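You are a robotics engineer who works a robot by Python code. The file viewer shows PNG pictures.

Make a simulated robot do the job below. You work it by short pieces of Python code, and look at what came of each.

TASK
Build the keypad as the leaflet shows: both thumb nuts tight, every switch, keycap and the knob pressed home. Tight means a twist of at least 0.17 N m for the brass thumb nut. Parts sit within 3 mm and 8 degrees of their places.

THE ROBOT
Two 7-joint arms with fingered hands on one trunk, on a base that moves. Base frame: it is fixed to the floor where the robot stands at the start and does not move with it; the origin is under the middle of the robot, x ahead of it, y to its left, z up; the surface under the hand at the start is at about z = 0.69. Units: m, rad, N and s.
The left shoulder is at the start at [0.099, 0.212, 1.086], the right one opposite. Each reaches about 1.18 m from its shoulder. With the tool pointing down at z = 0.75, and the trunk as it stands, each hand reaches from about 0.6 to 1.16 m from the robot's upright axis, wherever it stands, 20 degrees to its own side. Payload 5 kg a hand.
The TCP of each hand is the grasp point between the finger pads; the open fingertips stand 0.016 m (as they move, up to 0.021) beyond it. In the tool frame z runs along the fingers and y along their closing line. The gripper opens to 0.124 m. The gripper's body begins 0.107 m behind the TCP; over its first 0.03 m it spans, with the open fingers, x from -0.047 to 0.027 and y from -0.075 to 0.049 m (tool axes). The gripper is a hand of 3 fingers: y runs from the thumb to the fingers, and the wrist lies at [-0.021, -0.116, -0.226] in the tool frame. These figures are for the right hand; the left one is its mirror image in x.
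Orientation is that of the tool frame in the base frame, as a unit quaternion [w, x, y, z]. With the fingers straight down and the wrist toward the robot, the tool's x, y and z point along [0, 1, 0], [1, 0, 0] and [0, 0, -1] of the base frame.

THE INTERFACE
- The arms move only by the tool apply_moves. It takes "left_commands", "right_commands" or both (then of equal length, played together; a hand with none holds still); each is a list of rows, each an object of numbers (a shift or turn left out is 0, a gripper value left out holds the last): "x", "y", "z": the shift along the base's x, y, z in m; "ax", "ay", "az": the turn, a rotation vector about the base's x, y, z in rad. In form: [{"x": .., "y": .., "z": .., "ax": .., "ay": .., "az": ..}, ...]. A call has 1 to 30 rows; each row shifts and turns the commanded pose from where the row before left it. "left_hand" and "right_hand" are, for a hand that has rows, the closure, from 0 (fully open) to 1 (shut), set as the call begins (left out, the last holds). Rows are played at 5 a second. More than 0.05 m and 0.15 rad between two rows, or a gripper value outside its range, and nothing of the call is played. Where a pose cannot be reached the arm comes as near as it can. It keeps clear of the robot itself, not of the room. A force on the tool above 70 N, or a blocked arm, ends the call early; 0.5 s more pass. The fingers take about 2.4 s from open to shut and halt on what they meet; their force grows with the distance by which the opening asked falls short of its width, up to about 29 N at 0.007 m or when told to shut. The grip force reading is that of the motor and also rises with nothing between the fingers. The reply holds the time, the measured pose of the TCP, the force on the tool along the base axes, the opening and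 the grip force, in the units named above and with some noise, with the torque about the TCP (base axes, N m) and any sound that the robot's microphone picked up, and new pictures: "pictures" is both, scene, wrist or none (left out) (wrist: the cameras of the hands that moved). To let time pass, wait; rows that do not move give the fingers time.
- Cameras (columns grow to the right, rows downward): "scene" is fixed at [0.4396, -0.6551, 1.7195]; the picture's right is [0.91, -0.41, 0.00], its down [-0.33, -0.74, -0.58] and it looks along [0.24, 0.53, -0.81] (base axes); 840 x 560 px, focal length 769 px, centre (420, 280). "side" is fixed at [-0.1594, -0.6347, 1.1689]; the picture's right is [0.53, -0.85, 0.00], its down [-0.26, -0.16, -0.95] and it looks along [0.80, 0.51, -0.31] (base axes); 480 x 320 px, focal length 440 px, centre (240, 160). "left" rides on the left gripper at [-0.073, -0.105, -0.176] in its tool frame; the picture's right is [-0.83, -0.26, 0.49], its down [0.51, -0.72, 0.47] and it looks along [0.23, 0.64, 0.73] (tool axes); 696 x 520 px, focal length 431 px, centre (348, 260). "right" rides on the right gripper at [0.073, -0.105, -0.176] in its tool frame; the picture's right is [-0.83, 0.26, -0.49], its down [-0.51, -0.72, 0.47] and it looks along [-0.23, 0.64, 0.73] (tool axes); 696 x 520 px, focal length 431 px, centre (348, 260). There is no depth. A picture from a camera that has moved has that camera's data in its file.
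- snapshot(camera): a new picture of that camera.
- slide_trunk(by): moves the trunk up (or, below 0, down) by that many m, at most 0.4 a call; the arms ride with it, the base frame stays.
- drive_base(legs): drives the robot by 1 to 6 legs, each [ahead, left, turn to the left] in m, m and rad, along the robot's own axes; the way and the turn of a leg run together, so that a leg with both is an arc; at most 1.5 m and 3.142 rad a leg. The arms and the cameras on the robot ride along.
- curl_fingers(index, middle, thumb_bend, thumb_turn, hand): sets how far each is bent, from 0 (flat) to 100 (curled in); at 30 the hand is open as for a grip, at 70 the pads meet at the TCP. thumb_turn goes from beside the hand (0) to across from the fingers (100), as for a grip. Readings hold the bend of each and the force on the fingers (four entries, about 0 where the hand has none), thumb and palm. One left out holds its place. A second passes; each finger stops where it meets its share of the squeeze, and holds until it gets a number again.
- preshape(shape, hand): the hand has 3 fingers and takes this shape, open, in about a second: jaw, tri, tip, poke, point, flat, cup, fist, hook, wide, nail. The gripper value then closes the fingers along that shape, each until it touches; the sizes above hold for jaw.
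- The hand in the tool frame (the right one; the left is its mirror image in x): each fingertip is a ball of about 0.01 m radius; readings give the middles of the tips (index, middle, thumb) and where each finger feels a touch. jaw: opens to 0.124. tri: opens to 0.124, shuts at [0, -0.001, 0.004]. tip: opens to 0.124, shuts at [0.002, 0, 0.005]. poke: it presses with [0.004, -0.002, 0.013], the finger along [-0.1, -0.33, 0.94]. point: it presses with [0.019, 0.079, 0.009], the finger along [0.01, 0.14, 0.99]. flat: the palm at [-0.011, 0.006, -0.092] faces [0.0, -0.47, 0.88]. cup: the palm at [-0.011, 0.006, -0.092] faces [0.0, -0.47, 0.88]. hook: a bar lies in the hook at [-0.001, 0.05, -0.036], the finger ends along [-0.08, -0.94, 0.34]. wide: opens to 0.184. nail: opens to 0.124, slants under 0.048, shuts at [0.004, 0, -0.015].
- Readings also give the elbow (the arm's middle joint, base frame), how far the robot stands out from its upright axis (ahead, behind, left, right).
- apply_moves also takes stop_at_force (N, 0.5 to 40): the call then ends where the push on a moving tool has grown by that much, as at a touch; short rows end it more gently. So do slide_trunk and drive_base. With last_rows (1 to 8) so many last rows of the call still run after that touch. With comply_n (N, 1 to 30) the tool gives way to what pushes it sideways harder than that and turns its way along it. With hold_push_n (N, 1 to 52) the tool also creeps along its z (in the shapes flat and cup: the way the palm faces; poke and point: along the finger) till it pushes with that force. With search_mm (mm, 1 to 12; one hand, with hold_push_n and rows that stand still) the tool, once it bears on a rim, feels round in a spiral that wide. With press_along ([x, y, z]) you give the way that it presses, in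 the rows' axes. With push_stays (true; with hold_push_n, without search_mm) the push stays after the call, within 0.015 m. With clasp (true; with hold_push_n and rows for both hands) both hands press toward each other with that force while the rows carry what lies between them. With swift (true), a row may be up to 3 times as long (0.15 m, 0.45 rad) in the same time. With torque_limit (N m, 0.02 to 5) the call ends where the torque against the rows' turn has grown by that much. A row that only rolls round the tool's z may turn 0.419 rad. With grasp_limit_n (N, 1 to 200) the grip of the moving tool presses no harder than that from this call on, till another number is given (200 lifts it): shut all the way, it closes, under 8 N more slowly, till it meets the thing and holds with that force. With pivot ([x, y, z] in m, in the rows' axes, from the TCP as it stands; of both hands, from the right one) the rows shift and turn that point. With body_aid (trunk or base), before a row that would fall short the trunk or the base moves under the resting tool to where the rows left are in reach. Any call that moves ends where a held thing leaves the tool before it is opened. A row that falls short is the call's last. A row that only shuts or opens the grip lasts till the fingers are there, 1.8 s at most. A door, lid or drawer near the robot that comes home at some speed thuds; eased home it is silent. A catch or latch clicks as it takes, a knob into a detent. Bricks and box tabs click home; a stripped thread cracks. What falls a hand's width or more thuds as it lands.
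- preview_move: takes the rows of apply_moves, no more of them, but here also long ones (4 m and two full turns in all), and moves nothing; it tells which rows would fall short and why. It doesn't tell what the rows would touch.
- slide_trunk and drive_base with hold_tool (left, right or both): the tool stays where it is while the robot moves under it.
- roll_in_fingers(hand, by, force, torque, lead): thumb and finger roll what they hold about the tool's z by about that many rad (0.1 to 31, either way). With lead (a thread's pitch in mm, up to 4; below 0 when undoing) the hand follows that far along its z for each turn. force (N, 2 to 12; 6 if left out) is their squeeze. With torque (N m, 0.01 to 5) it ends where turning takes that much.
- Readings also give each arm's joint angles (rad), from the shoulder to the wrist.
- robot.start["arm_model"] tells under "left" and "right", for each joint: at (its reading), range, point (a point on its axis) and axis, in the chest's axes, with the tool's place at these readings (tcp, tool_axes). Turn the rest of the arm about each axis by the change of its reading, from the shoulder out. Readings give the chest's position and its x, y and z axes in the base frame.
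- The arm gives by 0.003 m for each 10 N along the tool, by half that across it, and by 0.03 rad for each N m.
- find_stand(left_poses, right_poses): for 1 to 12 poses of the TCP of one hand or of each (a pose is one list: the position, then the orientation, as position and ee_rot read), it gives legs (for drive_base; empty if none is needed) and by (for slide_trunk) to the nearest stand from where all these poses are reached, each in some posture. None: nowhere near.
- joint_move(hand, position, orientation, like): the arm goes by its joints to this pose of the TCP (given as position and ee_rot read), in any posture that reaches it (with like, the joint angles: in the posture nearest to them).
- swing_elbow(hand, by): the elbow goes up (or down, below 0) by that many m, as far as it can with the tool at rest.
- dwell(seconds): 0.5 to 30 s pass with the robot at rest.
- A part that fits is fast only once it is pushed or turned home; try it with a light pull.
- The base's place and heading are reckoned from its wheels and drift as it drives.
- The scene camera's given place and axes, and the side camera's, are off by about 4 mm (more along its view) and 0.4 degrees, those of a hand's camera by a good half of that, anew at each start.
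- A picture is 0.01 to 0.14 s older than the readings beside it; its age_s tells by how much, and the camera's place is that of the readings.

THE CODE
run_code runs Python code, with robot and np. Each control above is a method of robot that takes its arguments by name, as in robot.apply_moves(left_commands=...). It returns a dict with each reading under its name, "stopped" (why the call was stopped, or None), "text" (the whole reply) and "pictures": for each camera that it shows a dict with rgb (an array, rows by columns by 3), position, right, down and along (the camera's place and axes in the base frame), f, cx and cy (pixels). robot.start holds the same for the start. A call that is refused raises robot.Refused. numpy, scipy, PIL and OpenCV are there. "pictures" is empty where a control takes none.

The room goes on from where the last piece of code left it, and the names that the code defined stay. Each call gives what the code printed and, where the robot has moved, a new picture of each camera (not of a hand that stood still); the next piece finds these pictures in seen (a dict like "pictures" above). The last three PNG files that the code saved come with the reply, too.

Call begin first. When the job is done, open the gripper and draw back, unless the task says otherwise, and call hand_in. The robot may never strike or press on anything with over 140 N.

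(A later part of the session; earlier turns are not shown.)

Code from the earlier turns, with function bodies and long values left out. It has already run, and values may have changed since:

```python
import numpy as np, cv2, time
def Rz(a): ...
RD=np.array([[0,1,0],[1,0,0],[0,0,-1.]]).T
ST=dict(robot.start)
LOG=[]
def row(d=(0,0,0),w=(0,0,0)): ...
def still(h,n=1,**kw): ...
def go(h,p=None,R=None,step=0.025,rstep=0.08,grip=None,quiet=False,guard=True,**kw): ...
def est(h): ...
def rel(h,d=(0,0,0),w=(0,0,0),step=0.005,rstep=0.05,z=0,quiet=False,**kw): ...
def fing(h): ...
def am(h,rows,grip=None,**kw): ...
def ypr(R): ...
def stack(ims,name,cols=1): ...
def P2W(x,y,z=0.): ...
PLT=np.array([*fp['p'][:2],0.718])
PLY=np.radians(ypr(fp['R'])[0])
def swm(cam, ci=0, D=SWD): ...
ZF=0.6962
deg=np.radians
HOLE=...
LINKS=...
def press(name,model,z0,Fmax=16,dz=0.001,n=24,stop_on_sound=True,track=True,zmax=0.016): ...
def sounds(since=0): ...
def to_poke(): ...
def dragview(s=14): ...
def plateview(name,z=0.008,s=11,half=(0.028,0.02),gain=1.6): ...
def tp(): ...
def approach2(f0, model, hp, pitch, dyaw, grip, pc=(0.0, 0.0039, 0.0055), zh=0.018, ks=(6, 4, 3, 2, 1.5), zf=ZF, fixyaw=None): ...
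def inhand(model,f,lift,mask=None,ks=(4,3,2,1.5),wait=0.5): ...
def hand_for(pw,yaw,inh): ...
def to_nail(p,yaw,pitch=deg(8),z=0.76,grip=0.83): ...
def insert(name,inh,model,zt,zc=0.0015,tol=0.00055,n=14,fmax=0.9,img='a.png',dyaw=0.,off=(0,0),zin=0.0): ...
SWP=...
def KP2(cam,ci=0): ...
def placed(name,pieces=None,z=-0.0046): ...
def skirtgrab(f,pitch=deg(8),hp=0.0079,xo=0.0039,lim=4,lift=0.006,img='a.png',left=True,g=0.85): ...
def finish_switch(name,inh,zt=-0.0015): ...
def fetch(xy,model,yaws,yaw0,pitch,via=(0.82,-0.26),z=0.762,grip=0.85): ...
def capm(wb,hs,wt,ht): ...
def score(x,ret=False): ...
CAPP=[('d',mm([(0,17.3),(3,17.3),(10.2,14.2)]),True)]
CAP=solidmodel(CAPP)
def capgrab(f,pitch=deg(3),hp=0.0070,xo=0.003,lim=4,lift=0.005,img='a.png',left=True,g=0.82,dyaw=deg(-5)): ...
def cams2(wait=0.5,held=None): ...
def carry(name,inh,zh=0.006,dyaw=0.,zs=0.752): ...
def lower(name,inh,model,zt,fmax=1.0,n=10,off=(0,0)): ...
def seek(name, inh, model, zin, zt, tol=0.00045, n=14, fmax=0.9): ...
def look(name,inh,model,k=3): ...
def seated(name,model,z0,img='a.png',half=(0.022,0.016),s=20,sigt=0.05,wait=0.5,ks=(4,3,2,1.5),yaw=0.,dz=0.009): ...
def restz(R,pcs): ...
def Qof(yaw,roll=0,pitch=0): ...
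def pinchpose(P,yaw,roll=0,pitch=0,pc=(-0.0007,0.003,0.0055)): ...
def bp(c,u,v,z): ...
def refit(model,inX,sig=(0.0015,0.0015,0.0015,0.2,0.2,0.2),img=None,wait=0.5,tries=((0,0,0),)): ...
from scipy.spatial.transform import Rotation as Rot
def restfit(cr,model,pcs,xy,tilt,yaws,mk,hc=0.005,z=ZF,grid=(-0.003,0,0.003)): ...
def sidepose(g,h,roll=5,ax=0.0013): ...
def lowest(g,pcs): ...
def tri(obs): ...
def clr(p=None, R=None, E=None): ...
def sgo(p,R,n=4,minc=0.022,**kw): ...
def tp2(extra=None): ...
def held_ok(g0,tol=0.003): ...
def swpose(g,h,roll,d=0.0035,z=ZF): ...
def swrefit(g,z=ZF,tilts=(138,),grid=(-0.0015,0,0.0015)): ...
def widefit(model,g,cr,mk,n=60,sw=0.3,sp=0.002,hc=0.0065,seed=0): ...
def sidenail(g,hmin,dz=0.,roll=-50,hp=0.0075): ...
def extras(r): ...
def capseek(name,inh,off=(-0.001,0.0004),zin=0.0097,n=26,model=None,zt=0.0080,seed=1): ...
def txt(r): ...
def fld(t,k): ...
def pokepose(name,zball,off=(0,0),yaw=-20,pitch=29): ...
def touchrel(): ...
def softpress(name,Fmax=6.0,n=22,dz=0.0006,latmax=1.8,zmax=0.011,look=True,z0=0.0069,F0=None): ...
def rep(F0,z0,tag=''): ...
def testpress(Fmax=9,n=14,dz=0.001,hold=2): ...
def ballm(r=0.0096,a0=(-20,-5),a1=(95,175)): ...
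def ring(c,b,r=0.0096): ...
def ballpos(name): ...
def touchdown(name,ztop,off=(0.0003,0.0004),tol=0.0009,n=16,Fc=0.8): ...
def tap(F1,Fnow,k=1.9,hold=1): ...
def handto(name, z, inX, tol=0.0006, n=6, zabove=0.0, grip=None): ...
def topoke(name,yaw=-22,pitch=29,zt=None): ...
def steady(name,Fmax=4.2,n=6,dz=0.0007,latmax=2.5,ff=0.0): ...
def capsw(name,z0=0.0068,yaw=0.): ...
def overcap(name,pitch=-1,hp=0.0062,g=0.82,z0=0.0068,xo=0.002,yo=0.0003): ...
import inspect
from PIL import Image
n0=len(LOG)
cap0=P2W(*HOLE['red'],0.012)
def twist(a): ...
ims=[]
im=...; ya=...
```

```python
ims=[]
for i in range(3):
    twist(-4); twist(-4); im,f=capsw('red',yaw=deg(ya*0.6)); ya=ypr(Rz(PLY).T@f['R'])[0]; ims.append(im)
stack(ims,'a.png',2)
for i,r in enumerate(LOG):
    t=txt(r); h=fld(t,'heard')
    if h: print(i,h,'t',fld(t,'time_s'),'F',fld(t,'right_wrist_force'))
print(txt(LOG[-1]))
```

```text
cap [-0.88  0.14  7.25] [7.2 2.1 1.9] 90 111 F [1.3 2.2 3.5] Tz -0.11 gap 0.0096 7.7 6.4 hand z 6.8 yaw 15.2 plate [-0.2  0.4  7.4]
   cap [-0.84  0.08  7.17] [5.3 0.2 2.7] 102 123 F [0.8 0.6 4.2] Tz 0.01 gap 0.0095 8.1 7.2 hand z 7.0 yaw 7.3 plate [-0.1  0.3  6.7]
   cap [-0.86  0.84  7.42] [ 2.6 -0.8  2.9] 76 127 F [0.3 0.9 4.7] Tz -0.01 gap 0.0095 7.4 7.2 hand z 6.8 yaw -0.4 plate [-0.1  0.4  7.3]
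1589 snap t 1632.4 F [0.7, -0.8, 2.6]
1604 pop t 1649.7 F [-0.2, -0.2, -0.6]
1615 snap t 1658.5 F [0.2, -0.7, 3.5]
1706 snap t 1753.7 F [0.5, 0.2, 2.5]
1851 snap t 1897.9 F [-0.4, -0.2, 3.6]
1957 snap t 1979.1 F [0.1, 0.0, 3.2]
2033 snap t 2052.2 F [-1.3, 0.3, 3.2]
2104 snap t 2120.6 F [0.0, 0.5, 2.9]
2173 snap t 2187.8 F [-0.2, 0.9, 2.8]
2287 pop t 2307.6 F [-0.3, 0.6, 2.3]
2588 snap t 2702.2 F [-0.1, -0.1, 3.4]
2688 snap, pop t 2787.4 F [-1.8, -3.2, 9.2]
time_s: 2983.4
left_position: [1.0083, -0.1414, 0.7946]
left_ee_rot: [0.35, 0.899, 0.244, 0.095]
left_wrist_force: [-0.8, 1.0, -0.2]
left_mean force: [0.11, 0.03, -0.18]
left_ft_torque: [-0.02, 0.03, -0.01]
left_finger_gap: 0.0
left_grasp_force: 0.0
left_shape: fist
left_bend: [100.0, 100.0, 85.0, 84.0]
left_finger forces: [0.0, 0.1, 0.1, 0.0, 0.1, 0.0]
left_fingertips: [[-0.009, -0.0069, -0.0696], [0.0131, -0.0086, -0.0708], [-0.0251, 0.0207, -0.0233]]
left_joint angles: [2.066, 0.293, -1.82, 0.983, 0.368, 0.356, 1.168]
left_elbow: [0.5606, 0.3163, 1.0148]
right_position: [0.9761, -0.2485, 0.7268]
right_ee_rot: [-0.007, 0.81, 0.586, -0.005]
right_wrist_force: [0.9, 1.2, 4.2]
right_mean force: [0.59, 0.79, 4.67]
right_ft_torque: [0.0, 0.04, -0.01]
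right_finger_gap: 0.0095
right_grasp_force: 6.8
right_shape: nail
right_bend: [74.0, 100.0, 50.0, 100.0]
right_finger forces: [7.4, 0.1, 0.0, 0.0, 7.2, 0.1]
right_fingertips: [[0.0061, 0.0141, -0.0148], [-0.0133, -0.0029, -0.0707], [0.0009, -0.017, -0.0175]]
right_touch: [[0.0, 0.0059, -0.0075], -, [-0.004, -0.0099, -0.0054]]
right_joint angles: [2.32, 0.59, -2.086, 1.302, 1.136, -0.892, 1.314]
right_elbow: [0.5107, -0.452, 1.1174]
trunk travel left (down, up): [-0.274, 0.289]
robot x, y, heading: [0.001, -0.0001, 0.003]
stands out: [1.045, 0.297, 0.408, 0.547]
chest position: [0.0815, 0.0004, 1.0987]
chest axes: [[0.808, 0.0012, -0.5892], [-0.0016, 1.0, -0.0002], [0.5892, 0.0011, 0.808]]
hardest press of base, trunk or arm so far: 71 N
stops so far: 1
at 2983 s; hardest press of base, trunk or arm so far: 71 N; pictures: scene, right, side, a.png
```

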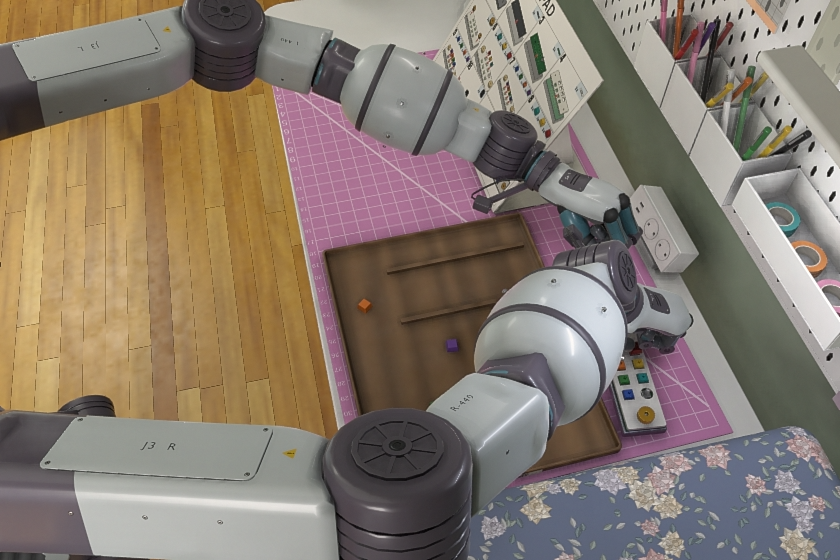

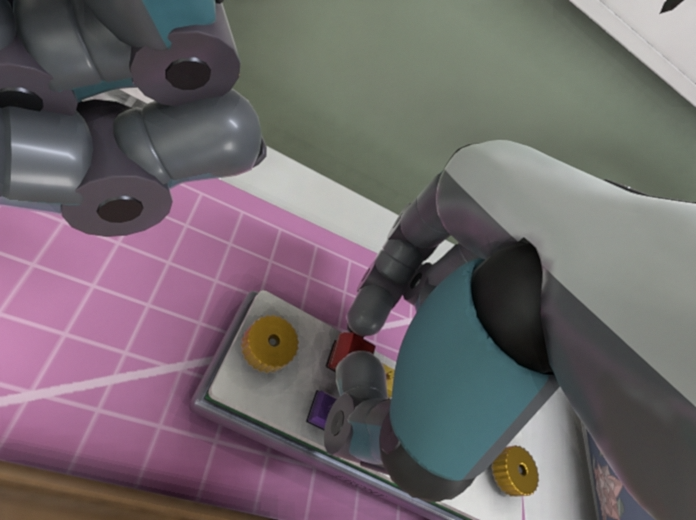

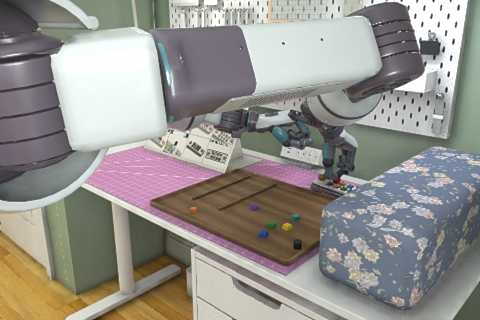

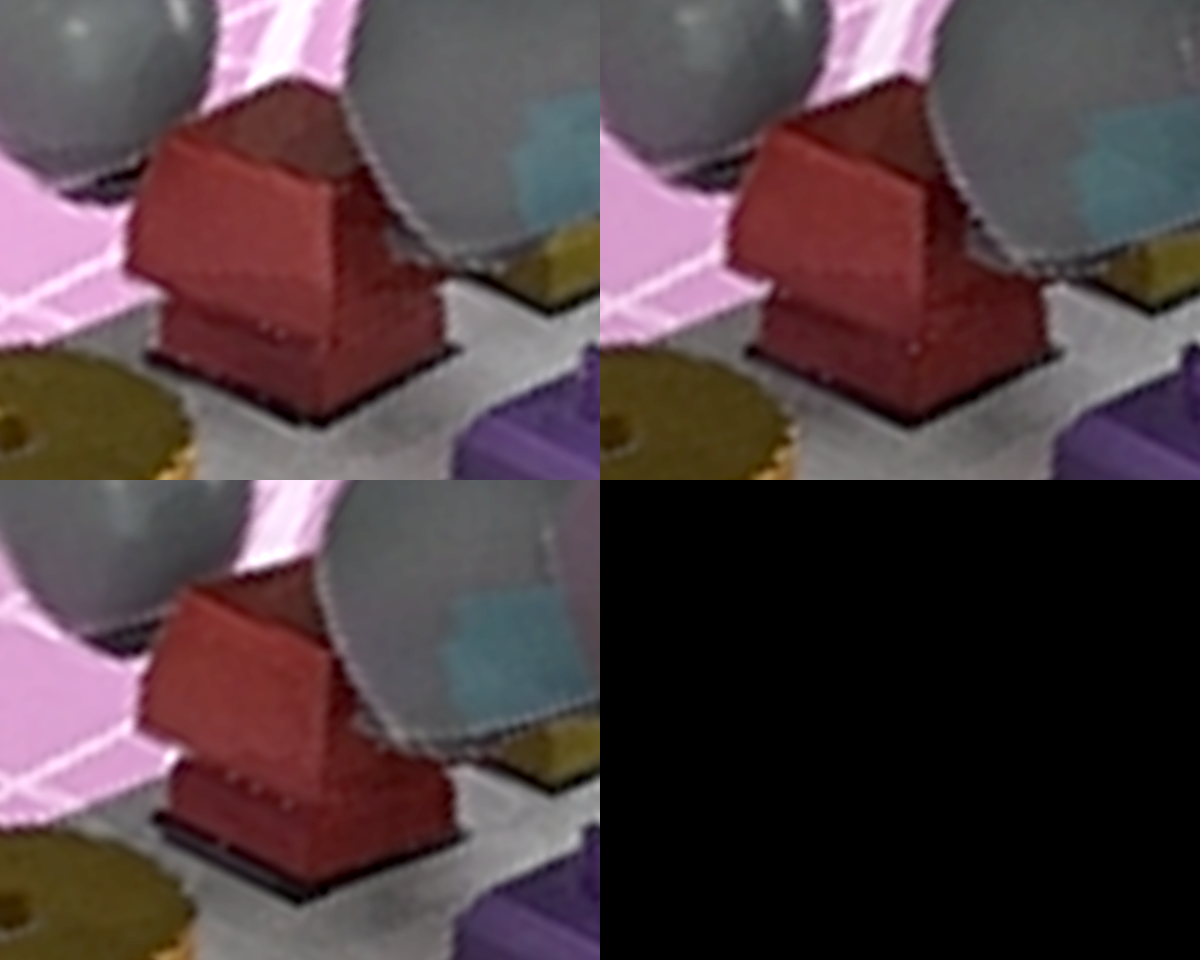

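```python
def dump(a,b):
    for i in range(a,b):
        t=txt(LOG[i]); print(i,fld(t,'time_s'),fld(t,'right_position'),'F',fld(t,'right_mean force') or fld(t,'right_wrist_force'),'T',fld(t,'right_ft_torque'),'ff',fld(t,'right_finger forces'),'bend',fld(t,'right_bend'),'tip',str(fld(t,'right_fingertips'))[1:26],fld(t,'right_touch'),fld(t,'heard') or '')
dump(1586,1606); print(); dump(2278,2289); print(); dump(2680,2691)
```

```text
.0, 100.0, 100.0] tip [0.0042, 0.0021, 0.0041], [[0.0035, -0.0013, 0.0119], -, -] 
1588 1631.6 [0.9716, -0.2515, 0.7401] F [0.24, 0.11, 1.57] T [0.0, -0.03, -0.01] ff [1.4, 0.1, 0.0, 0.1, 0.0, 0.1] bend [71.0, 93.0, 100.0, 100.0] tip [0.0042, 0.0021, 0.0041], [[0.0044, -0.0005, 0.0123], -, -] 
1589 1632.4 [0.9718, -0.2513, 0.7389] F [0.03, 0.25, 3.22] T [0.06, 0.01, 0.02] ff [3.4, 0.0, 0.1, 0.0, 0.1, 0.0] bend [71.0, 93.0, 100.0, 100.0] tip [0.0042, 0.0021, 0.0041], [[0.0046, -0.0008, 0.0104], -, -] snap
1590 1634.3 [0.9729, -0.2521, 0.7522] F [-0.6, -0.1, 0.3] T [0.01, -0.01, 0.0] ff [0.1, 0.0, 0.0, 0.0, 0.0, 0.0] bend [71.0, 93.0, 100.0, 100.0] tip [0.0047, 0.0019, 0.0035], None 
1591 1634.8 [0.9729, -0.2522, 0.7524] F [-0.15, 0.07, -0.52] T [-0.01, 0.0, 0.01] ff [0.0, 0.0, 0.0, 0.0, 0.1, 0.0] bend [71.0, 93.0, 100.0, 100.0] tip [0.0047, 0.0019, 0.0035], None 
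1592 1635.8 [0.9729, -0.2517, 0.7422] F [-0.1, -0.1, 0.4] T [-0.03, 0.0, 0.0] ff [0.0, 0.0, 0.1, 0.0, 0.0, 0.0] bend [71.0, 93.0, 100.0, 100.0] tip [0.0047, 0.0019, 0.0035], None 
1593 1636.5 [0.9729, -0.2518, 0.7423] F [0.14, 0.04, -0.24] T [0.01, -0.03, 0.01] ff [0.0, 0.0, 0.0, 0.0, 0.0, 0.1] bend [71.0, 93.0, 100.0, 100.0] tip [0.0047, 0.0019, 0.0035], None 
1594 1637.4 [0.9737, -0.2519, 0.7418] F [-0.15, -0.01, 0.03] T [0.04, -0.01, 0.03] ff [0.0, 0.1, 0.1, 0.1, 0.0, 0.0] bend [71.0, 93.0, 100.0, 100.0] tip [0.0047, 0.0019, 0.0035], None 
1595 1638.5 [0.9723, -0.2531, 0.7414] F [-0.01, -0.17, 0.64] T [-0.02, 0.01, -0.01] ff [0.8, 0.1, 0.1, 0.1, 0.0, 0.0] bend [70.0, 93.0, 100.0, 100.0] tip [0.0058, 0.002, 0.0039],  [[0.006, 0.0, 0.0131], -, -] 
1596 1639.6 [0.9737, -0.2523, 0.7393] F [0.17, -0.36, 2.48] T [0.0, -0.03, 0.0] ff [2.8, 0.1, 0.0, 0.0, 0.0, 0.1] bend [71.0, 93.0, 100.0, 100.0] tip [0.0038, 0.0017, 0.0047], [[0.0057, -0.0003, 0.0104], -, -] 
1597 1640.9 [0.9722, -0.252, 0.7398] F [-0.09, -0.4, 3.47] T [-0.03, -0.03, -0.04] ff [3.7, 0.0, 0.1, 0.0, 0.0, 0.1] bend [71.0, 93.0, 100.0, 100.0] tip [0.0037, 0.002, 0.0039],  [[0.005, -0.0008, 0.011], -, -] 
1598 1641.9 [0.9726, -0.252, 0.7383] F [-0.07, -0.45, 5.47] T [0.06, 0.0, 0.03] ff [5.1, 0.1, 0.1, 0.0, 0.0, 0.0] bend [71.0, 93.0, 100.0, 100.0] tip [0.0051, -0.0006, 0.0038] [[0.0039, -0.0014, 0.0112], -, -] 
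1599 1642.8 [0.9725, -0.252, 0.7382] F [0.06, -0.29, 5.13] T [0.03, -0.02, 0.02] ff [5.5, 0.0, 0.0, 0.0, 0.1, 0.1] bend [71.0, 93.0, 100.0, 100.0] tip [0.0051, -0.0006, 0.0038] [[0.0041, -0.0007, 0.0109], -, -] 
1600 1643.7 [0.9728, -0.2517, 0.7382] F [-0.8, -0.14, 6.43] T [0.02, -0.01, 0.0] ff [6.3, 0.0, 0.0, 0.0, 0.0, 0.1] bend [71.0, 93.0, 100.0, 100.0] tip [0.0044, 0.0009, 0.0039], [[0.0038, 0.0003, 0.0107], -, -] 
1601 1644.7 [0.9723, -0.2507, 0.7399] F [-0.41, -0.19, 7.31] T [-0.01, -0.01, 0.04] ff [7.0, 0.0, 0.0, 0.0, 0.0, 0.0] bend [71.0, 93.0, 100.0, 100.0] tip [0.0036, 0.0017, 0.0032], [[0.0042, 0.001, 0.0108], -, -] 
1602 1646.0 [0.9718, -0.2515, 0.7403] F [1.34, -0.68, 8.26] T [0.0, -0.07, -0.01] ff [10.7, 0.0, 0.0, 0.0, 0.0, 0.0] bend [72.0, 93.0, 100.0, 100.0] tip [0.0044, -0.0022, 0.0035] [[0.0049, -0.0014, 0.0112], -, -] 
1603 1647.3 [0.9746, -0.2534, 0.739] F [6.66, -3.76, 10.37] T [-0.01, -0.07, -0.04] ff [18.7, 0.0, 0.1, 0.1, 0.0, 0.1] bend [73.0, 93.0, 100.0, 100.0] tip [0.0056, -0.0043, 0.0014] [[0.0044, -0.0041, 0.0109], -, -] 
1604 1649.7 [0.9729, -0.2514, 0.7529] F [-0.2, -0.2, -0.6] T [-0.03, -0.01, 0.02] ff [0.0, 0.0, 0.0, 0.0, 0.0, 0.0] bend [71.0, 93.0, 100.0, 100.0] tip [0.0054, 0.001, 0.004], [ None pop
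1605 1650.2 [0.9729, -0.2514, 0.7529] F [0.06, 0.16, -0.26] T [0.01, 0.0, 0.01] ff [0.1, 0.1, 0.0, 0.0, 0.1, 0.0] bend [71.0, 93.0, 100.0, 100.0] tip [0.0054, 0.0017, 0.0038], None 

2278 2299.2 [0.9699, -0.2503, 0.7522] F [0.27, 0.06, -0.17] T [0.0, 0.0, 0.01] ff [0.0, 0.1, 0.1, 0.1, 0.0, 0.0] bend [71.0, 93.0, 100.0, 100.0] tip [0.0043, 0.0012, 0.0036], None 
2279 2299.6 [0.9699, -0.2503, 0.7523] F [-0.6, -0.4, 0.5] T [-0.01, -0.01, -0.03] ff [0.1, 0.0, 0.0, 0.0, 0.0, 0.0] bend [71.0, 93.0, 100.0, 100.0] tip [0.0043, 0.0012, 0.0036], None 
2280 2300.1 [0.9699, -0.2502, 0.7523] F [-0.49, -0.16, 0.19] T [-0.01, -0.04, 0.01] ff [0.0, 0.1, 0.0, 0.1, 0.0, 0.0] bend [71.0, 93.0, 100.0, 100.0] tip [0.0043, 0.0012, 0.0036], None 
2281 2300.8 [0.9713, -0.2494, 0.7505] F [0.6, 1.1, 0.3] T [-0.01, -0.02, -0.02] ff [0.0, 0.0, 0.1, 0.0, 0.1, 0.0] bend [71.0, 93.0, 100.0, 100.0] tip [0.0043, 0.0012, 0.0036], None 
2282 2301.5 [0.9712, -0.2494, 0.7507] F [-0.14, -0.2, -0.2] T [0.01, 0.0, -0.03] ff [0.1, 0.0, 0.1, 0.0, 0.0, 0.0] bend [71.0, 93.0, 100.0, 100.0] tip [0.0043, 0.0012, 0.0036], None 
2283 2302.4 [0.9719, -0.2486, 0.7487] F [0.26, -0.14, -0.09] T [0.0, 0.0, -0.02] ff [0.1, 0.0, 0.0, 0.0, 0.1, 0.0] bend [71.0, 93.0, 100.0, 100.0] tip [0.0043, 0.0012, 0.0036], None 
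2284 2303.3 [0.9715, -0.2494, 0.7486] F [-0.01, -0.09, 0.01] T [0.01, 0.0, 0.0] ff [0.1, 0.0, 0.0, 0.0, 0.0, 0.1] bend [71.0, 93.0, 100.0, 100.0] tip [0.0043, 0.0012, 0.0036], None 
2285 2304.6 [0.9702, -0.2495, 0.7492] F [0.43, -0.08, 1.78] T [0.0, -0.05, -0.02] ff [2.4, 0.0, 0.0, 0.1, 0.0, 0.0] bend [71.0, 93.0, 100.0, 100.0] tip [0.0055, 0.0002, 0.0038], [[0.0083, 0.0045, 0.0155], -, -] 
2286 2305.9 [0.9703, -0.249, 0.7491] F [0.82, -0.16, 4.63] T [0.02, -0.07, -0.05] ff [5.0, 0.0, 0.0, 0.0, 0.0, 0.1] bend [72.0, 93.0, 100.0, 100.0] tip [0.0047, -0.0006, 0.0037] [[0.0086, 0.0019, 0.0153], -, -] 
2287 2307.6 [0.9706, -0.2493, 0.7453] F [0.11, -0.11, 1.58] T [0.06, -0.02, 0.06] ff [2.2, 0.1, 0.0, 0.0, 0.1, 0.0] bend [71.0, 93.0, 100.0, 100.0] tip [0.0052, 0.0005, 0.0049], [[0.0077, 0.0047, 0.0152], -, -] pop
2288 2310.5 [0.9709, -0.2489, 0.7667] F [-0.7, -0.4, 0.1] T [0.03, 0.0, -0.02] ff [0.0, 0.0, 0.0, 0.1, 0.0, 0.0] bend [71.0, 93.0, 100.0, 100.0] tip [0.0041, 0.0009, 0.0038], None 

2680 2778.1 [0.9693, -0.2487, 0.7495] F [0.05, 0.25, -0.33] T [-0.04, -0.03, 0.0] ff [0.0, 0.0, 0.0, 0.0, 0.1, 0.1] bend [70.0, 93.0, 100.0, 100.0] tip [0.0045, 0.0013, 0.0037], None 
2681 2779.0 [0.969, -0.2495, 0.7481] F [0.13, 0.02, -0.21] T [-0.02, 0.01, -0.01] ff [0.1, 0.0, 0.0, 0.0, 0.0, 0.0] bend [70.0, 93.0, 100.0, 100.0] tip [0.0045, 0.0013, 0.0037], None 
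2682 2779.9 [0.969, -0.2495, 0.7481] F [-0.47, 0.07, 0.43] T [-0.02, -0.01, 0.05] ff [0.1, 0.0, 0.1, 0.0, 0.0, 0.0] bend [70.0, 93.0, 100.0, 100.0] tip [0.0045, 0.0013, 0.0037], None 
2683 2781.2 [0.9693, -0.2498, 0.7463] F [0.07, -0.13, 0.67] T [0.0, 0.02, -0.03] ff [0.8, 0.0, 0.0, 0.1, 0.0, 0.1] bend [71.0, 93.0, 100.0, 100.0] tip [0.0052, 0.0029, 0.0034], [[0.0046, -0.0026, 0.0125], -, -] 
2684 2782.5 [0.9691, -0.2497, 0.746] F [0.25, -0.18, 1.92] T [0.02, -0.01, 0.01] ff [1.9, 0.0, 0.0, 0.1, 0.1, 0.1] bend [71.0, 93.0, 100.0, 100.0] tip [0.0047, 0.0008, 0.0032], [[0.0052, -0.0034, 0.0116], -, -] 
2685 2783.5 [0.9695, -0.2499, 0.7459] F [-0.92, 0.57, 1.96] T [0.01, 0.01, 0.03] ff [2.0, 0.0, 0.0, 0.0, 0.0, 0.0] bend [71.0, 93.0, 100.0, 100.0] tip [0.0047, 0.0008, 0.0032], [[0.0049, -0.0042, 0.0113], -, -] 
2686 2784.8 [0.9682, -0.2491, 0.7458] F [-0.73, 0.39, 2.93] T [-0.03, -0.03, 0.01] ff [2.7, 0.0, 0.0, 0.0, 0.0, 0.1] bend [71.0, 93.0, 100.0, 100.0] tip [0.004, 0.0033, 0.0035],  [[0.006, 0.001, 0.0131], -, -] 
2687 2786.1 [0.9696, -0.2502, 0.7474] F [1.38, -0.53, 3.84] T [0.03, -0.1, -0.02] ff [5.9, 0.0, 0.0, 0.0, 0.1, 0.1] bend [72.0, 93.0, 100.0, 100.0] tip [0.0053, -0.0014, 0.0022] [[0.0092, -0.0002, 0.0141], -, -] 
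2688 2787.4 [0.9703, -0.2508, 0.7496] F [0.86, -1.79, 8.95] T [0.02, -0.05, -0.03] ff [9.3, 0.1, 0.0, 0.0, 0.1, 0.0] bend [73.0, 93.0, 100.0, 100.0] tip [0.0081, -0.0073, 0.0008] [[0.0069, -0.0061, 0.012], -, -] snap, pop
2689 2789.3 [0.967, -0.2499, 0.7608] F [-0.4, 0.6, -1.1] T [0.0, -0.02, -0.04] ff [0.0, 0.1, 0.1, 0.0, 0.0, 0.0] bend [71.0, 93.0, 100.0, 100.0] tip [0.0051, 0.0006, 0.0039], None 
2690 2790.4 [0.9689, -0.2479, 0.7683] F [0.5, 0.1, 0.4] T [0.02, 0.04, 0.01] ff [0.0, 0.0, 0.0, 0.0, 0.1, 0.1] bend [71.0, 93.0, 100.0, 100.0] tip [0.0051, 0.0006, 0.0039], None
at 2983 s; hardest press of base, trunk or arm so far: 71 N; pictures: none, as the robot has not moved
```

```python
r=still('right',5,grip=0.83); print(ST['right_finger_gap'],ST['right_finger forces'],extras(r))
im,f=capsw('red'); 
def Rleft(psi,th):
    z=np.array([np.cos(deg(psi))*np.cos(deg(th)),np.sin(deg(psi))*np.cos(deg(th)),-np.sin(deg(th))])
    y=np.array([-np.sin(deg(psi)),np.cos(deg(psi)),0.]); x=np.cross(y,z); return np.stack([x,y,z],1)
RL=Rleft(-115,27); print(np.round(RL,2))
def quat(R):
    q=Rot.from_matrix(R).as_quat(); return [float(q[3]),*map(float,q[:3])]
H=np.array([0.81,-0.19,ZF+0.032])
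RR=Rz(deg(65))@RD
res=robot.find_stand(left_poses=[[*map(float,H),*quat(RL)],[*map(float,H-RL[:,2]*0.08+[0,0,0.03]),*quat(RL)]],right_poses=[[*map(float,H+[0,0,0.008]),*quat(RR)],[*map(float,H+[0,0,0.05]),*quat(RR)]])
print(res if not isinstance(res,dict) else {k:v for k,v in res.items() if k!='pictures'})
im.save('a.png')
```

```text
0.0209 [0.0, 0.0, 0.1, 0.0, 0.1, 0.1] []
   cap [-0.7   0.28  7.16] [0.5 0.  0.5] 119 128 F [-0.3  0.  -0.1] Tz 0.02 gap 0.0209 0.0 0.0 hand z 6.8 yaw -0.4 plate [-0.1  0.2  7. ]
[[ 0.19  0.91 -0.38]
 [ 0.41 -0.42 -0.81]
 [-0.89  0.   -0.45]]
{'stopped': None, 'text': 'legs: []\nby: -0.1', 'legs': [], 'by': -0.1}
at 2987 s; hardest press of base, trunk or arm so far: 71 N; pictures: scene, right, side, a.png
```

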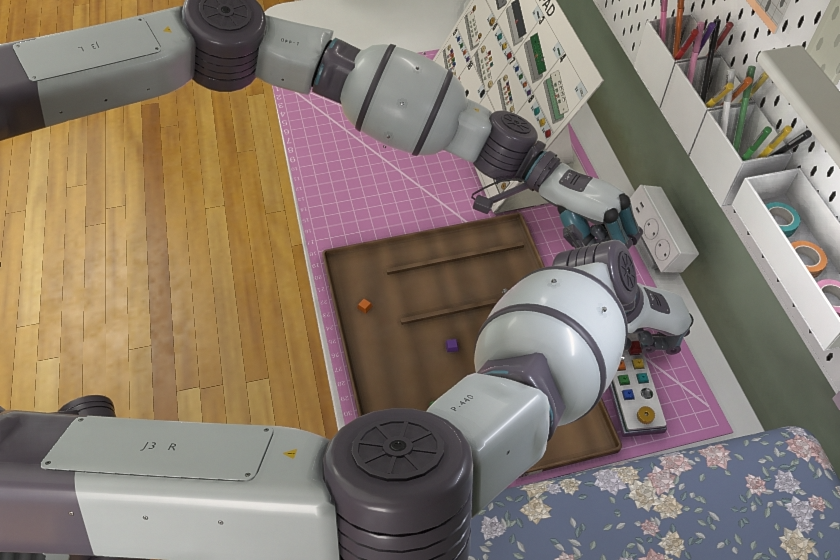

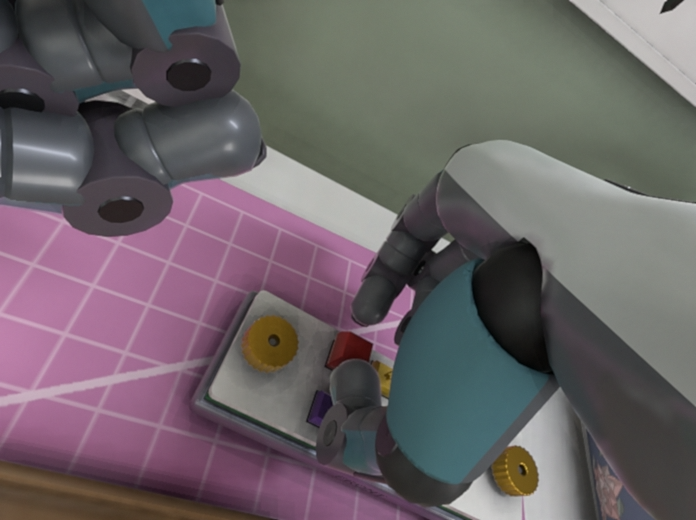

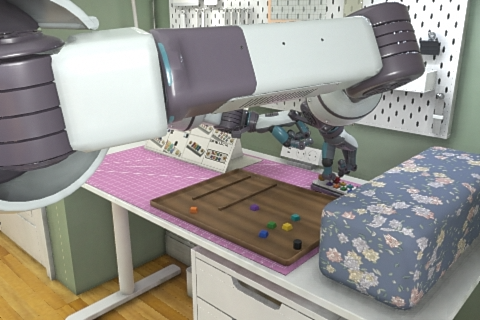

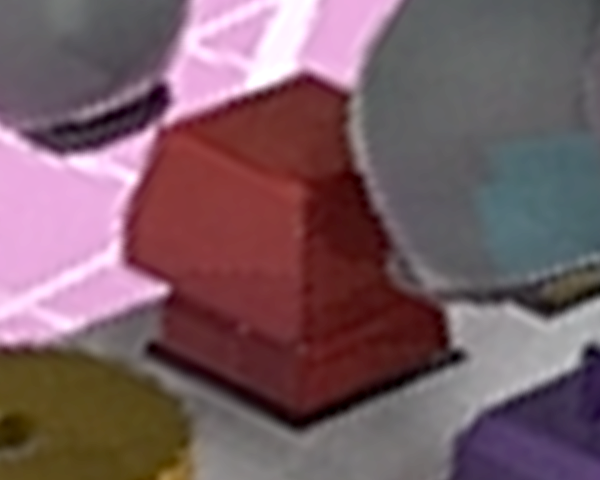

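```python
def fs(l=None,r=None):
    kw={}
    if l: kw['left_poses']=[[*map(float,p),*quat(R)] for p,R in l]
    if r: kw['right_poses']=[[*map(float,p),*quat(R)] for p,R in r]
    x=robot.find_stand(**kw); return (x.get('legs'),x.get('by'))
for Hx,Hy in ((0.81,-0.19),(0.81,-0.13)):
    H=np.array([Hx,Hy,ZF+0.032]); print(H)
    for psi in (-60,-75,-90,-105,-115):
        print('  left',psi,[fs(l=[(H,Rleft(psi,th))]) for th in (20,27,35)])
    print('  right',[(y,fs(r=[(H+[0,0,0.008],Rz(deg(y))@RD)])) for y in (30,45,60,75,90)])
print(LINKS); print(ST['time_s'])
```

```text
[ 0.81   -0.19    0.7282]
  left -60 [([], 0.0), ([], 0.0), ([], 0.0)]
  left -75 [([], 0.0), ([], 0.0), ([], 0.0)]
  left -90 [([], 0.0), ([], 0.0), ([], 0.0)]
  left -105 [([], 0.0), ([], 0.0), ([], 0.0)]
  left -115 [([], -0.1), ([], -0.1), ([], -0.1)]
  right [(30, ([], 0.0)), (45, ([], 0.0)), (60, ([], 0.0)), (75, ([], 0.0)), (90, ([], -0.1))]
[ 0.81   -0.13    0.7282]
  left -60 [([], 0.0), ([], 0.0), ([], 0.0)]
  left -75 [([], 0.0), ([], 0.0), ([], 0.0)]
  left -90 [([], 0.0), ([], 0.0), ([], 0.0)]
  left -105 [([], 0.0), ([], 0.0), ([], 0.0)]
  left -115 [([], -0.1), ([], -0.1), ([], 0.0)]
  right [(30, ([], 0.0)), (45, ([], 0.0)), (60, ([], 0.0)), (75, ([], 0.0)), (90, ([], 0.0))]
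{'nail': [(0, [((0, 0, 0), 0.009), ((0, 0.022, -0.004), 0.0115), ((0, 0.04, -0.03), 0.013)]), (2, [((0, 0, 0), 0.0108), ((0, -0.027, -0.007), 0.0135), ((0, -0.033, -0.045), 0.015)])], 'tip': [(0, [((0, 0, 0), 0.009), ((0, 0.012, -0.013), 0.0115), ((0, 0.022, -0.045), 0.013)]), (2, [((0, 0, 0), 0.0108), ((0, -0.012, -0.022), 0.0135), ((0, -0.028, -0.064), 0.015)])]}
2986.7
at 2987 s; hardest press of base, trunk or arm so far: 71 N; pictures: scene, side
```

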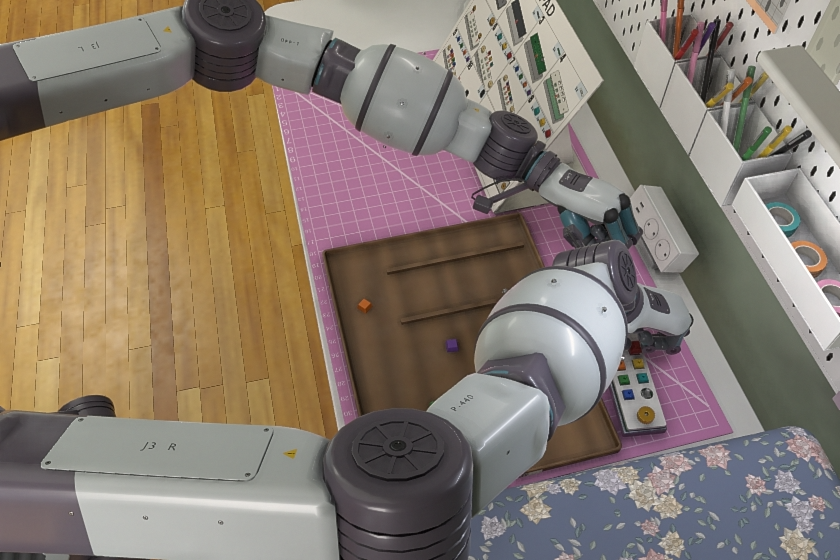

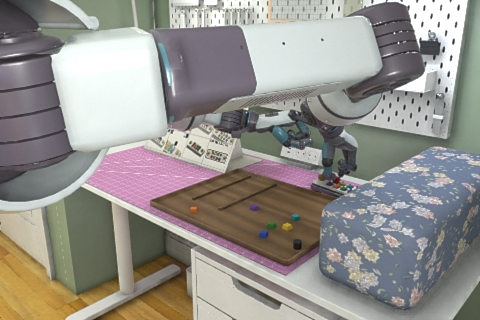

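```python
print(type(CAP),type(swm),type(CAPP),type(SWP)); 
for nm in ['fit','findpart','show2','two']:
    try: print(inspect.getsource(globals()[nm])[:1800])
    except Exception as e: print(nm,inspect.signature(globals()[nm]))
n0=len(LOG)
inX=dict(p=np.array([-0.0009,0.002,0.0055-0.0055]),yaw=deg(4),pitch=deg(-1))
p,R=hand_for(P2W(*HOLE['red'],0.0068),PLY,inX)
go('right',est('right'),R,quiet=True)
print(handto('red',0.0068,inX))
still('right',3,grip=0.87); r=still('right',8,grip=1.0,grasp_limit_n=3.5); fing('right')
ims=[capsw('red')[0]]
for k in range(2):
    rel('right',(0,0,0.004),step=0.001,quiet=True); im,f=capsw('red',z0=0.0068+0.004*(k+1)); ims.append(im)
stack(ims,'a.png',2); print(sounds(n0))
```

```text
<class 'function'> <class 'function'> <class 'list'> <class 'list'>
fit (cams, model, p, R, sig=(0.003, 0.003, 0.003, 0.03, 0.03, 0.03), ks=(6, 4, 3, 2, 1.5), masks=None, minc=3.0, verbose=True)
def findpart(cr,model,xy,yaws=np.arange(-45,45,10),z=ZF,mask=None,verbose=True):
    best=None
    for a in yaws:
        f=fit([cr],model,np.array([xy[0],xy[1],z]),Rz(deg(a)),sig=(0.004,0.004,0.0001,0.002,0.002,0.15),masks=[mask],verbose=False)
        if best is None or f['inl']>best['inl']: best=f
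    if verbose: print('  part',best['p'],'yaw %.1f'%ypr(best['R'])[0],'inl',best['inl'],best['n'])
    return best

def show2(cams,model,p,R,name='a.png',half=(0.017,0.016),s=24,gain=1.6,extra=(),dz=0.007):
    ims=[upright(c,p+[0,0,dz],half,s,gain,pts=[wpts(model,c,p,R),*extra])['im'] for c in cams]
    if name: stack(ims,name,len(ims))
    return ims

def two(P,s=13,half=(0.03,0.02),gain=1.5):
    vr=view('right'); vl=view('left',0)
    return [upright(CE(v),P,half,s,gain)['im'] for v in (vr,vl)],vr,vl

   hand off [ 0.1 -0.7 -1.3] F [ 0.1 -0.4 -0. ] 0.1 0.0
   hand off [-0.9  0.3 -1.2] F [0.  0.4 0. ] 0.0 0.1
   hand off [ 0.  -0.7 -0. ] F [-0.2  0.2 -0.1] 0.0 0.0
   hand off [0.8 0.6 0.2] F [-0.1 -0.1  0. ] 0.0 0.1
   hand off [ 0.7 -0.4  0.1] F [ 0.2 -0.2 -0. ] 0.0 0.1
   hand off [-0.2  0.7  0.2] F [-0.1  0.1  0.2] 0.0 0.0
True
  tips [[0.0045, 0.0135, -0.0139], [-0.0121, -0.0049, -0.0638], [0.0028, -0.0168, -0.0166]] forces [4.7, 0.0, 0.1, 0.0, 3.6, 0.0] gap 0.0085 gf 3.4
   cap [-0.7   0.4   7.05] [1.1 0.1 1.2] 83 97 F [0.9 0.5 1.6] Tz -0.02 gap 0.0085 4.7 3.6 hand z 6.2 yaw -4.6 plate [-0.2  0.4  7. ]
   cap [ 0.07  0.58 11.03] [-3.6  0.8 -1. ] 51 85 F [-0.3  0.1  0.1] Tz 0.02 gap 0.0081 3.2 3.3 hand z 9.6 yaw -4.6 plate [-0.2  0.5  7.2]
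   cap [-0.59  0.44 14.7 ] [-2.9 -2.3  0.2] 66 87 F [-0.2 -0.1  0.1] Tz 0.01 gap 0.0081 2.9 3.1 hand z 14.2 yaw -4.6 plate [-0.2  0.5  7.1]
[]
at 3001 s; hardest press of base, trunk or arm so far: 71 N; pictures: scene, right, side, a.png
```

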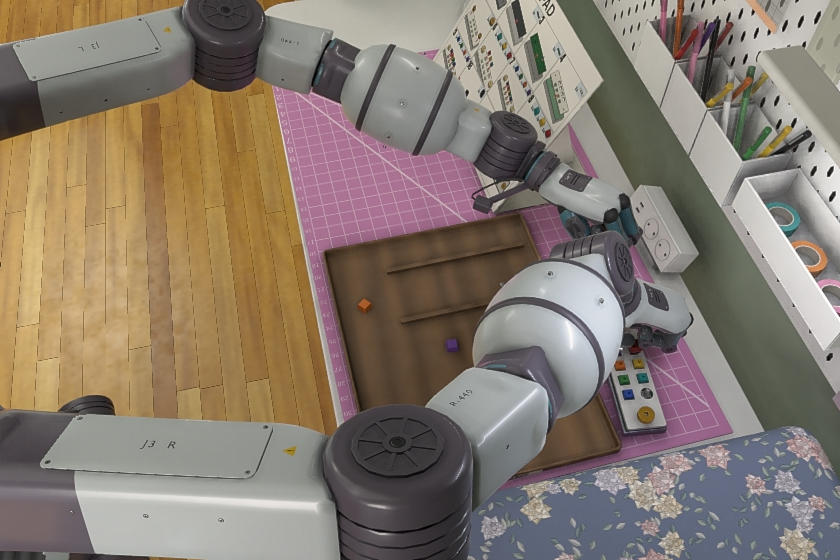

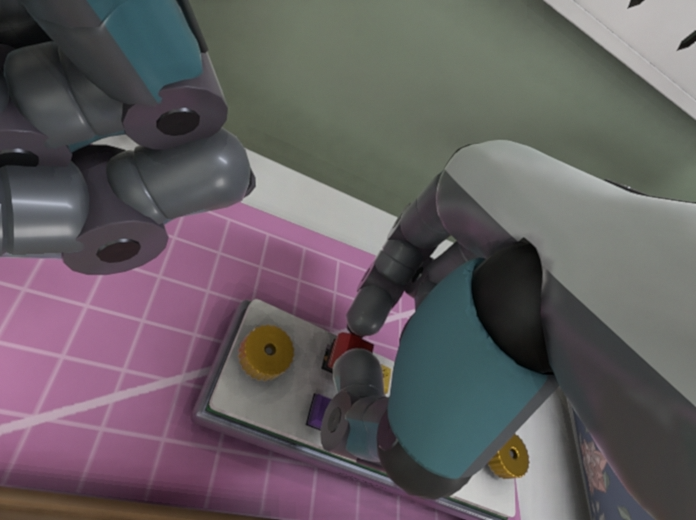

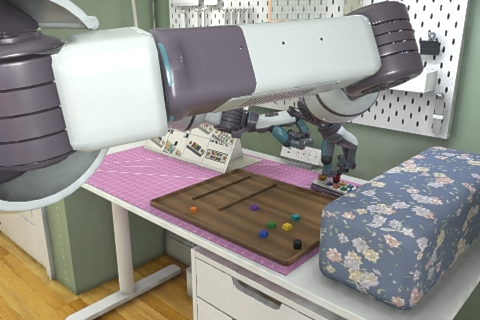

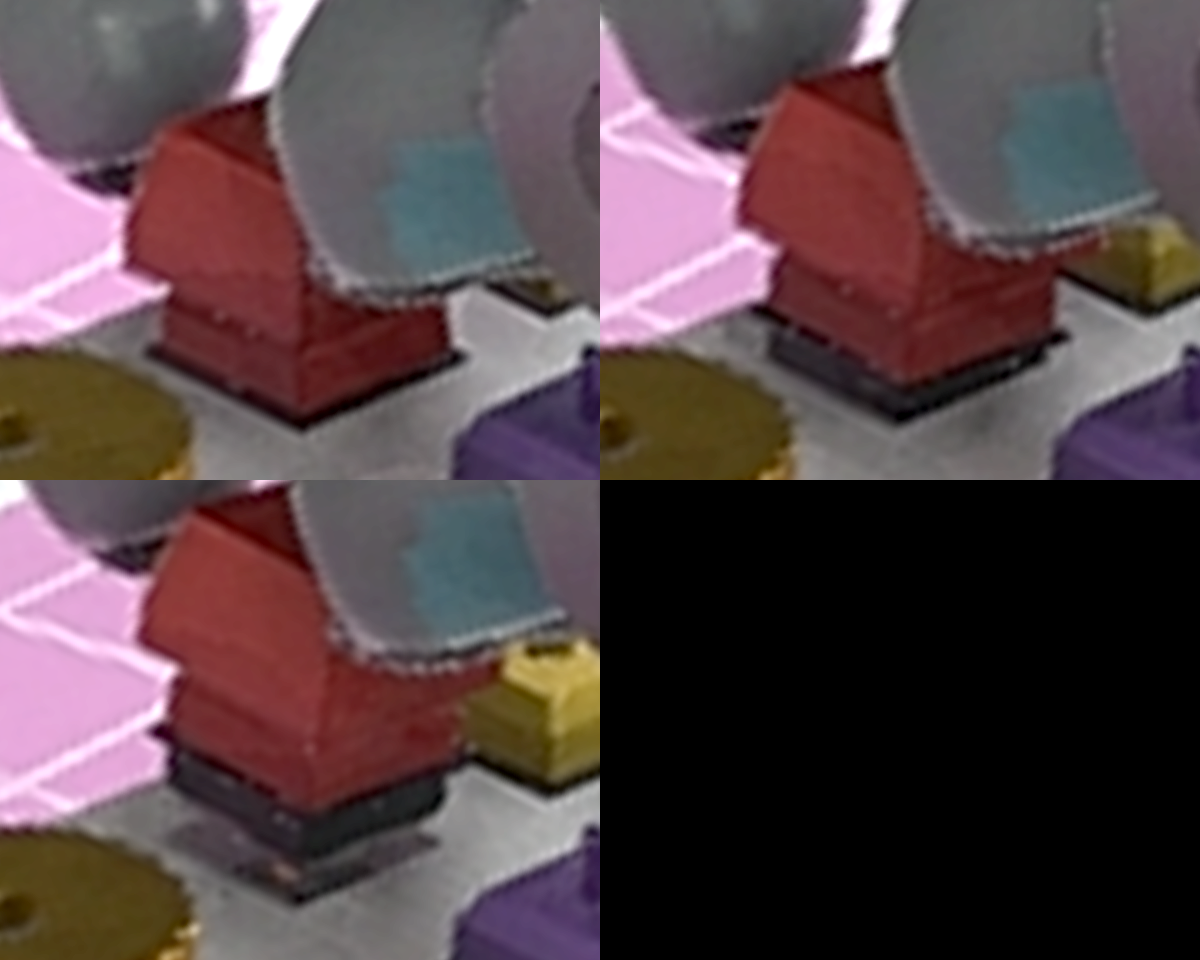

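```python
n0=len(LOG); ims=[]
def capservo(z,n=5,tol=0.0005,off=(-0.0006,0.0003),z0=None):
    zz=z0
    for i in range(n):
        im,f=capsw('red',z0=zz); zz=f['p'][2]-PLT[2]; e=Rz(PLY).T@(f['p']-P2W(HOLE['red'][0]+off[0],HOLE['red'][1]+off[1],z))
        if ST['right_mean force'][2]>1.2 or f['inl']<0.45*f['n']: break
        if np.abs(e[:2]).max()<tol and abs(e[2])<0.0008: break
        d=-e*0.6; d[2]=np.clip(d[2],-0.0012,0.0012); am('right',[row(Rz(PLY)@d)])
    return im,zz
im,zz=capservo(0.0125,z0=0.0147); ims.append(im)
im,zz=capservo(0.0085,z0=zz,n=6); ims.append(im)
for i in range(6):
    if ST['right_mean force'][2]>5 or np.linalg.norm(ST['right_mean force'][:2])>2 or sounds(n0) or ST['right_finger_gap']<0.006: break
    if ST['right_mean force'][2]>1.2 and zz>0.009: break
    am('right',[row((0,0,-0.001))]); im,f=capsw('red',z0=zz); zz=f['p'][2]-PLT[2]
ims.append(im); stack(ims,'a.png',2); print(sounds(n0))
```

```text
cap [-0.59  0.48 14.55] [-3.4 -1.9  0.5] 62 87 F [-0.1  0.  -0.4] Tz 0.01 gap 0.0081 2.9 3.1 hand z 14.0 yaw -4.6 plate [-0.3  0.5  7.1]
   cap [-0.5   0.54 13.71] [-2.9 -2.  -0.7] 60 84 F [ 0.2 -0.2 -0.2] Tz 0.01 gap 0.0081 2.9 3.1 hand z 13.0 yaw -4.6 plate [-0.3  0.5  7. ]
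   cap [ 0.09  0.46 12.88] [-4.6 -0.8 -1.3] 49 81 F [ 0.2 -0.2  0.1] Tz -0.02 gap 0.0081 2.9 3.1 hand z 12.0 yaw -4.6 plate [-0.2  0.5  6.9]
   cap [ 0.18  0.47 12.21] [-4.1 -0.4 -1.2] 55 94 F [ 0.5  0.3 -0. ] Tz 0.02 gap 0.0081 3.6 2.7 hand z 11.4 yaw -4.6 plate [-0.2  0.5  7.4]
   cap [-0.25  0.58 12.77] [-2.2 -2.2  0.2] 60 88 F [-0.1 -0.1 -0. ] Tz 0.02 gap 0.008 2.8 3.1 hand z 12.3 yaw -4.6 plate [-0.2  0.4  7.1]
   cap [-0.08  0.57 12.93] [-2.9 -1.3 -0.3] 58 86 F [-0.1  0.  -0.2] Tz -0.01 gap 0.008 2.8 3.1 hand z 12.3 yaw -4.6 plate [-0.2  0.4  7.1]
   cap [ 0.29  0.41 12.05] [-4.  -1.8 -0.9] 58 88 F [ 0.7 -0.2 -0.1] Tz -0.01 gap 0.008 3.3 2.7 hand z 11.4 yaw -4.6 plate [-0.2  0.5  7.3]
   cap [ 0.05  0.6  10.9 ] [-3.  -1.4 -0.4] 53 86 F [ 0.8 -0.4  0.2] Tz 0.0 gap 0.008 3.4 2.9 hand z 10.3 yaw -4.6 plate [-0.2  0.4  7.3]
   cap [ 0.05  0.18 10.79] [-5.3 -2.6  0.4] 48 83 F [1.4 0.3 1. ] Tz 0.02 gap 0.0081 4.6 2.6 hand z 9.5 yaw -4.6 plate [-0.1  0.3  7.5]
   cap [0.41 0.28 9.69] [-3.8 -2.1 -1.2] 54 81 F [2.  0.7 2.6] Tz 0.0 gap 0.0083 4.9 3.4 hand z 8.8 yaw -4.6 plate [-0.2  0.4  7.6]
[]
at 3010 s; hardest press of base, trunk or arm so far: 71 N; pictures: scene, right, side, a.png
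```

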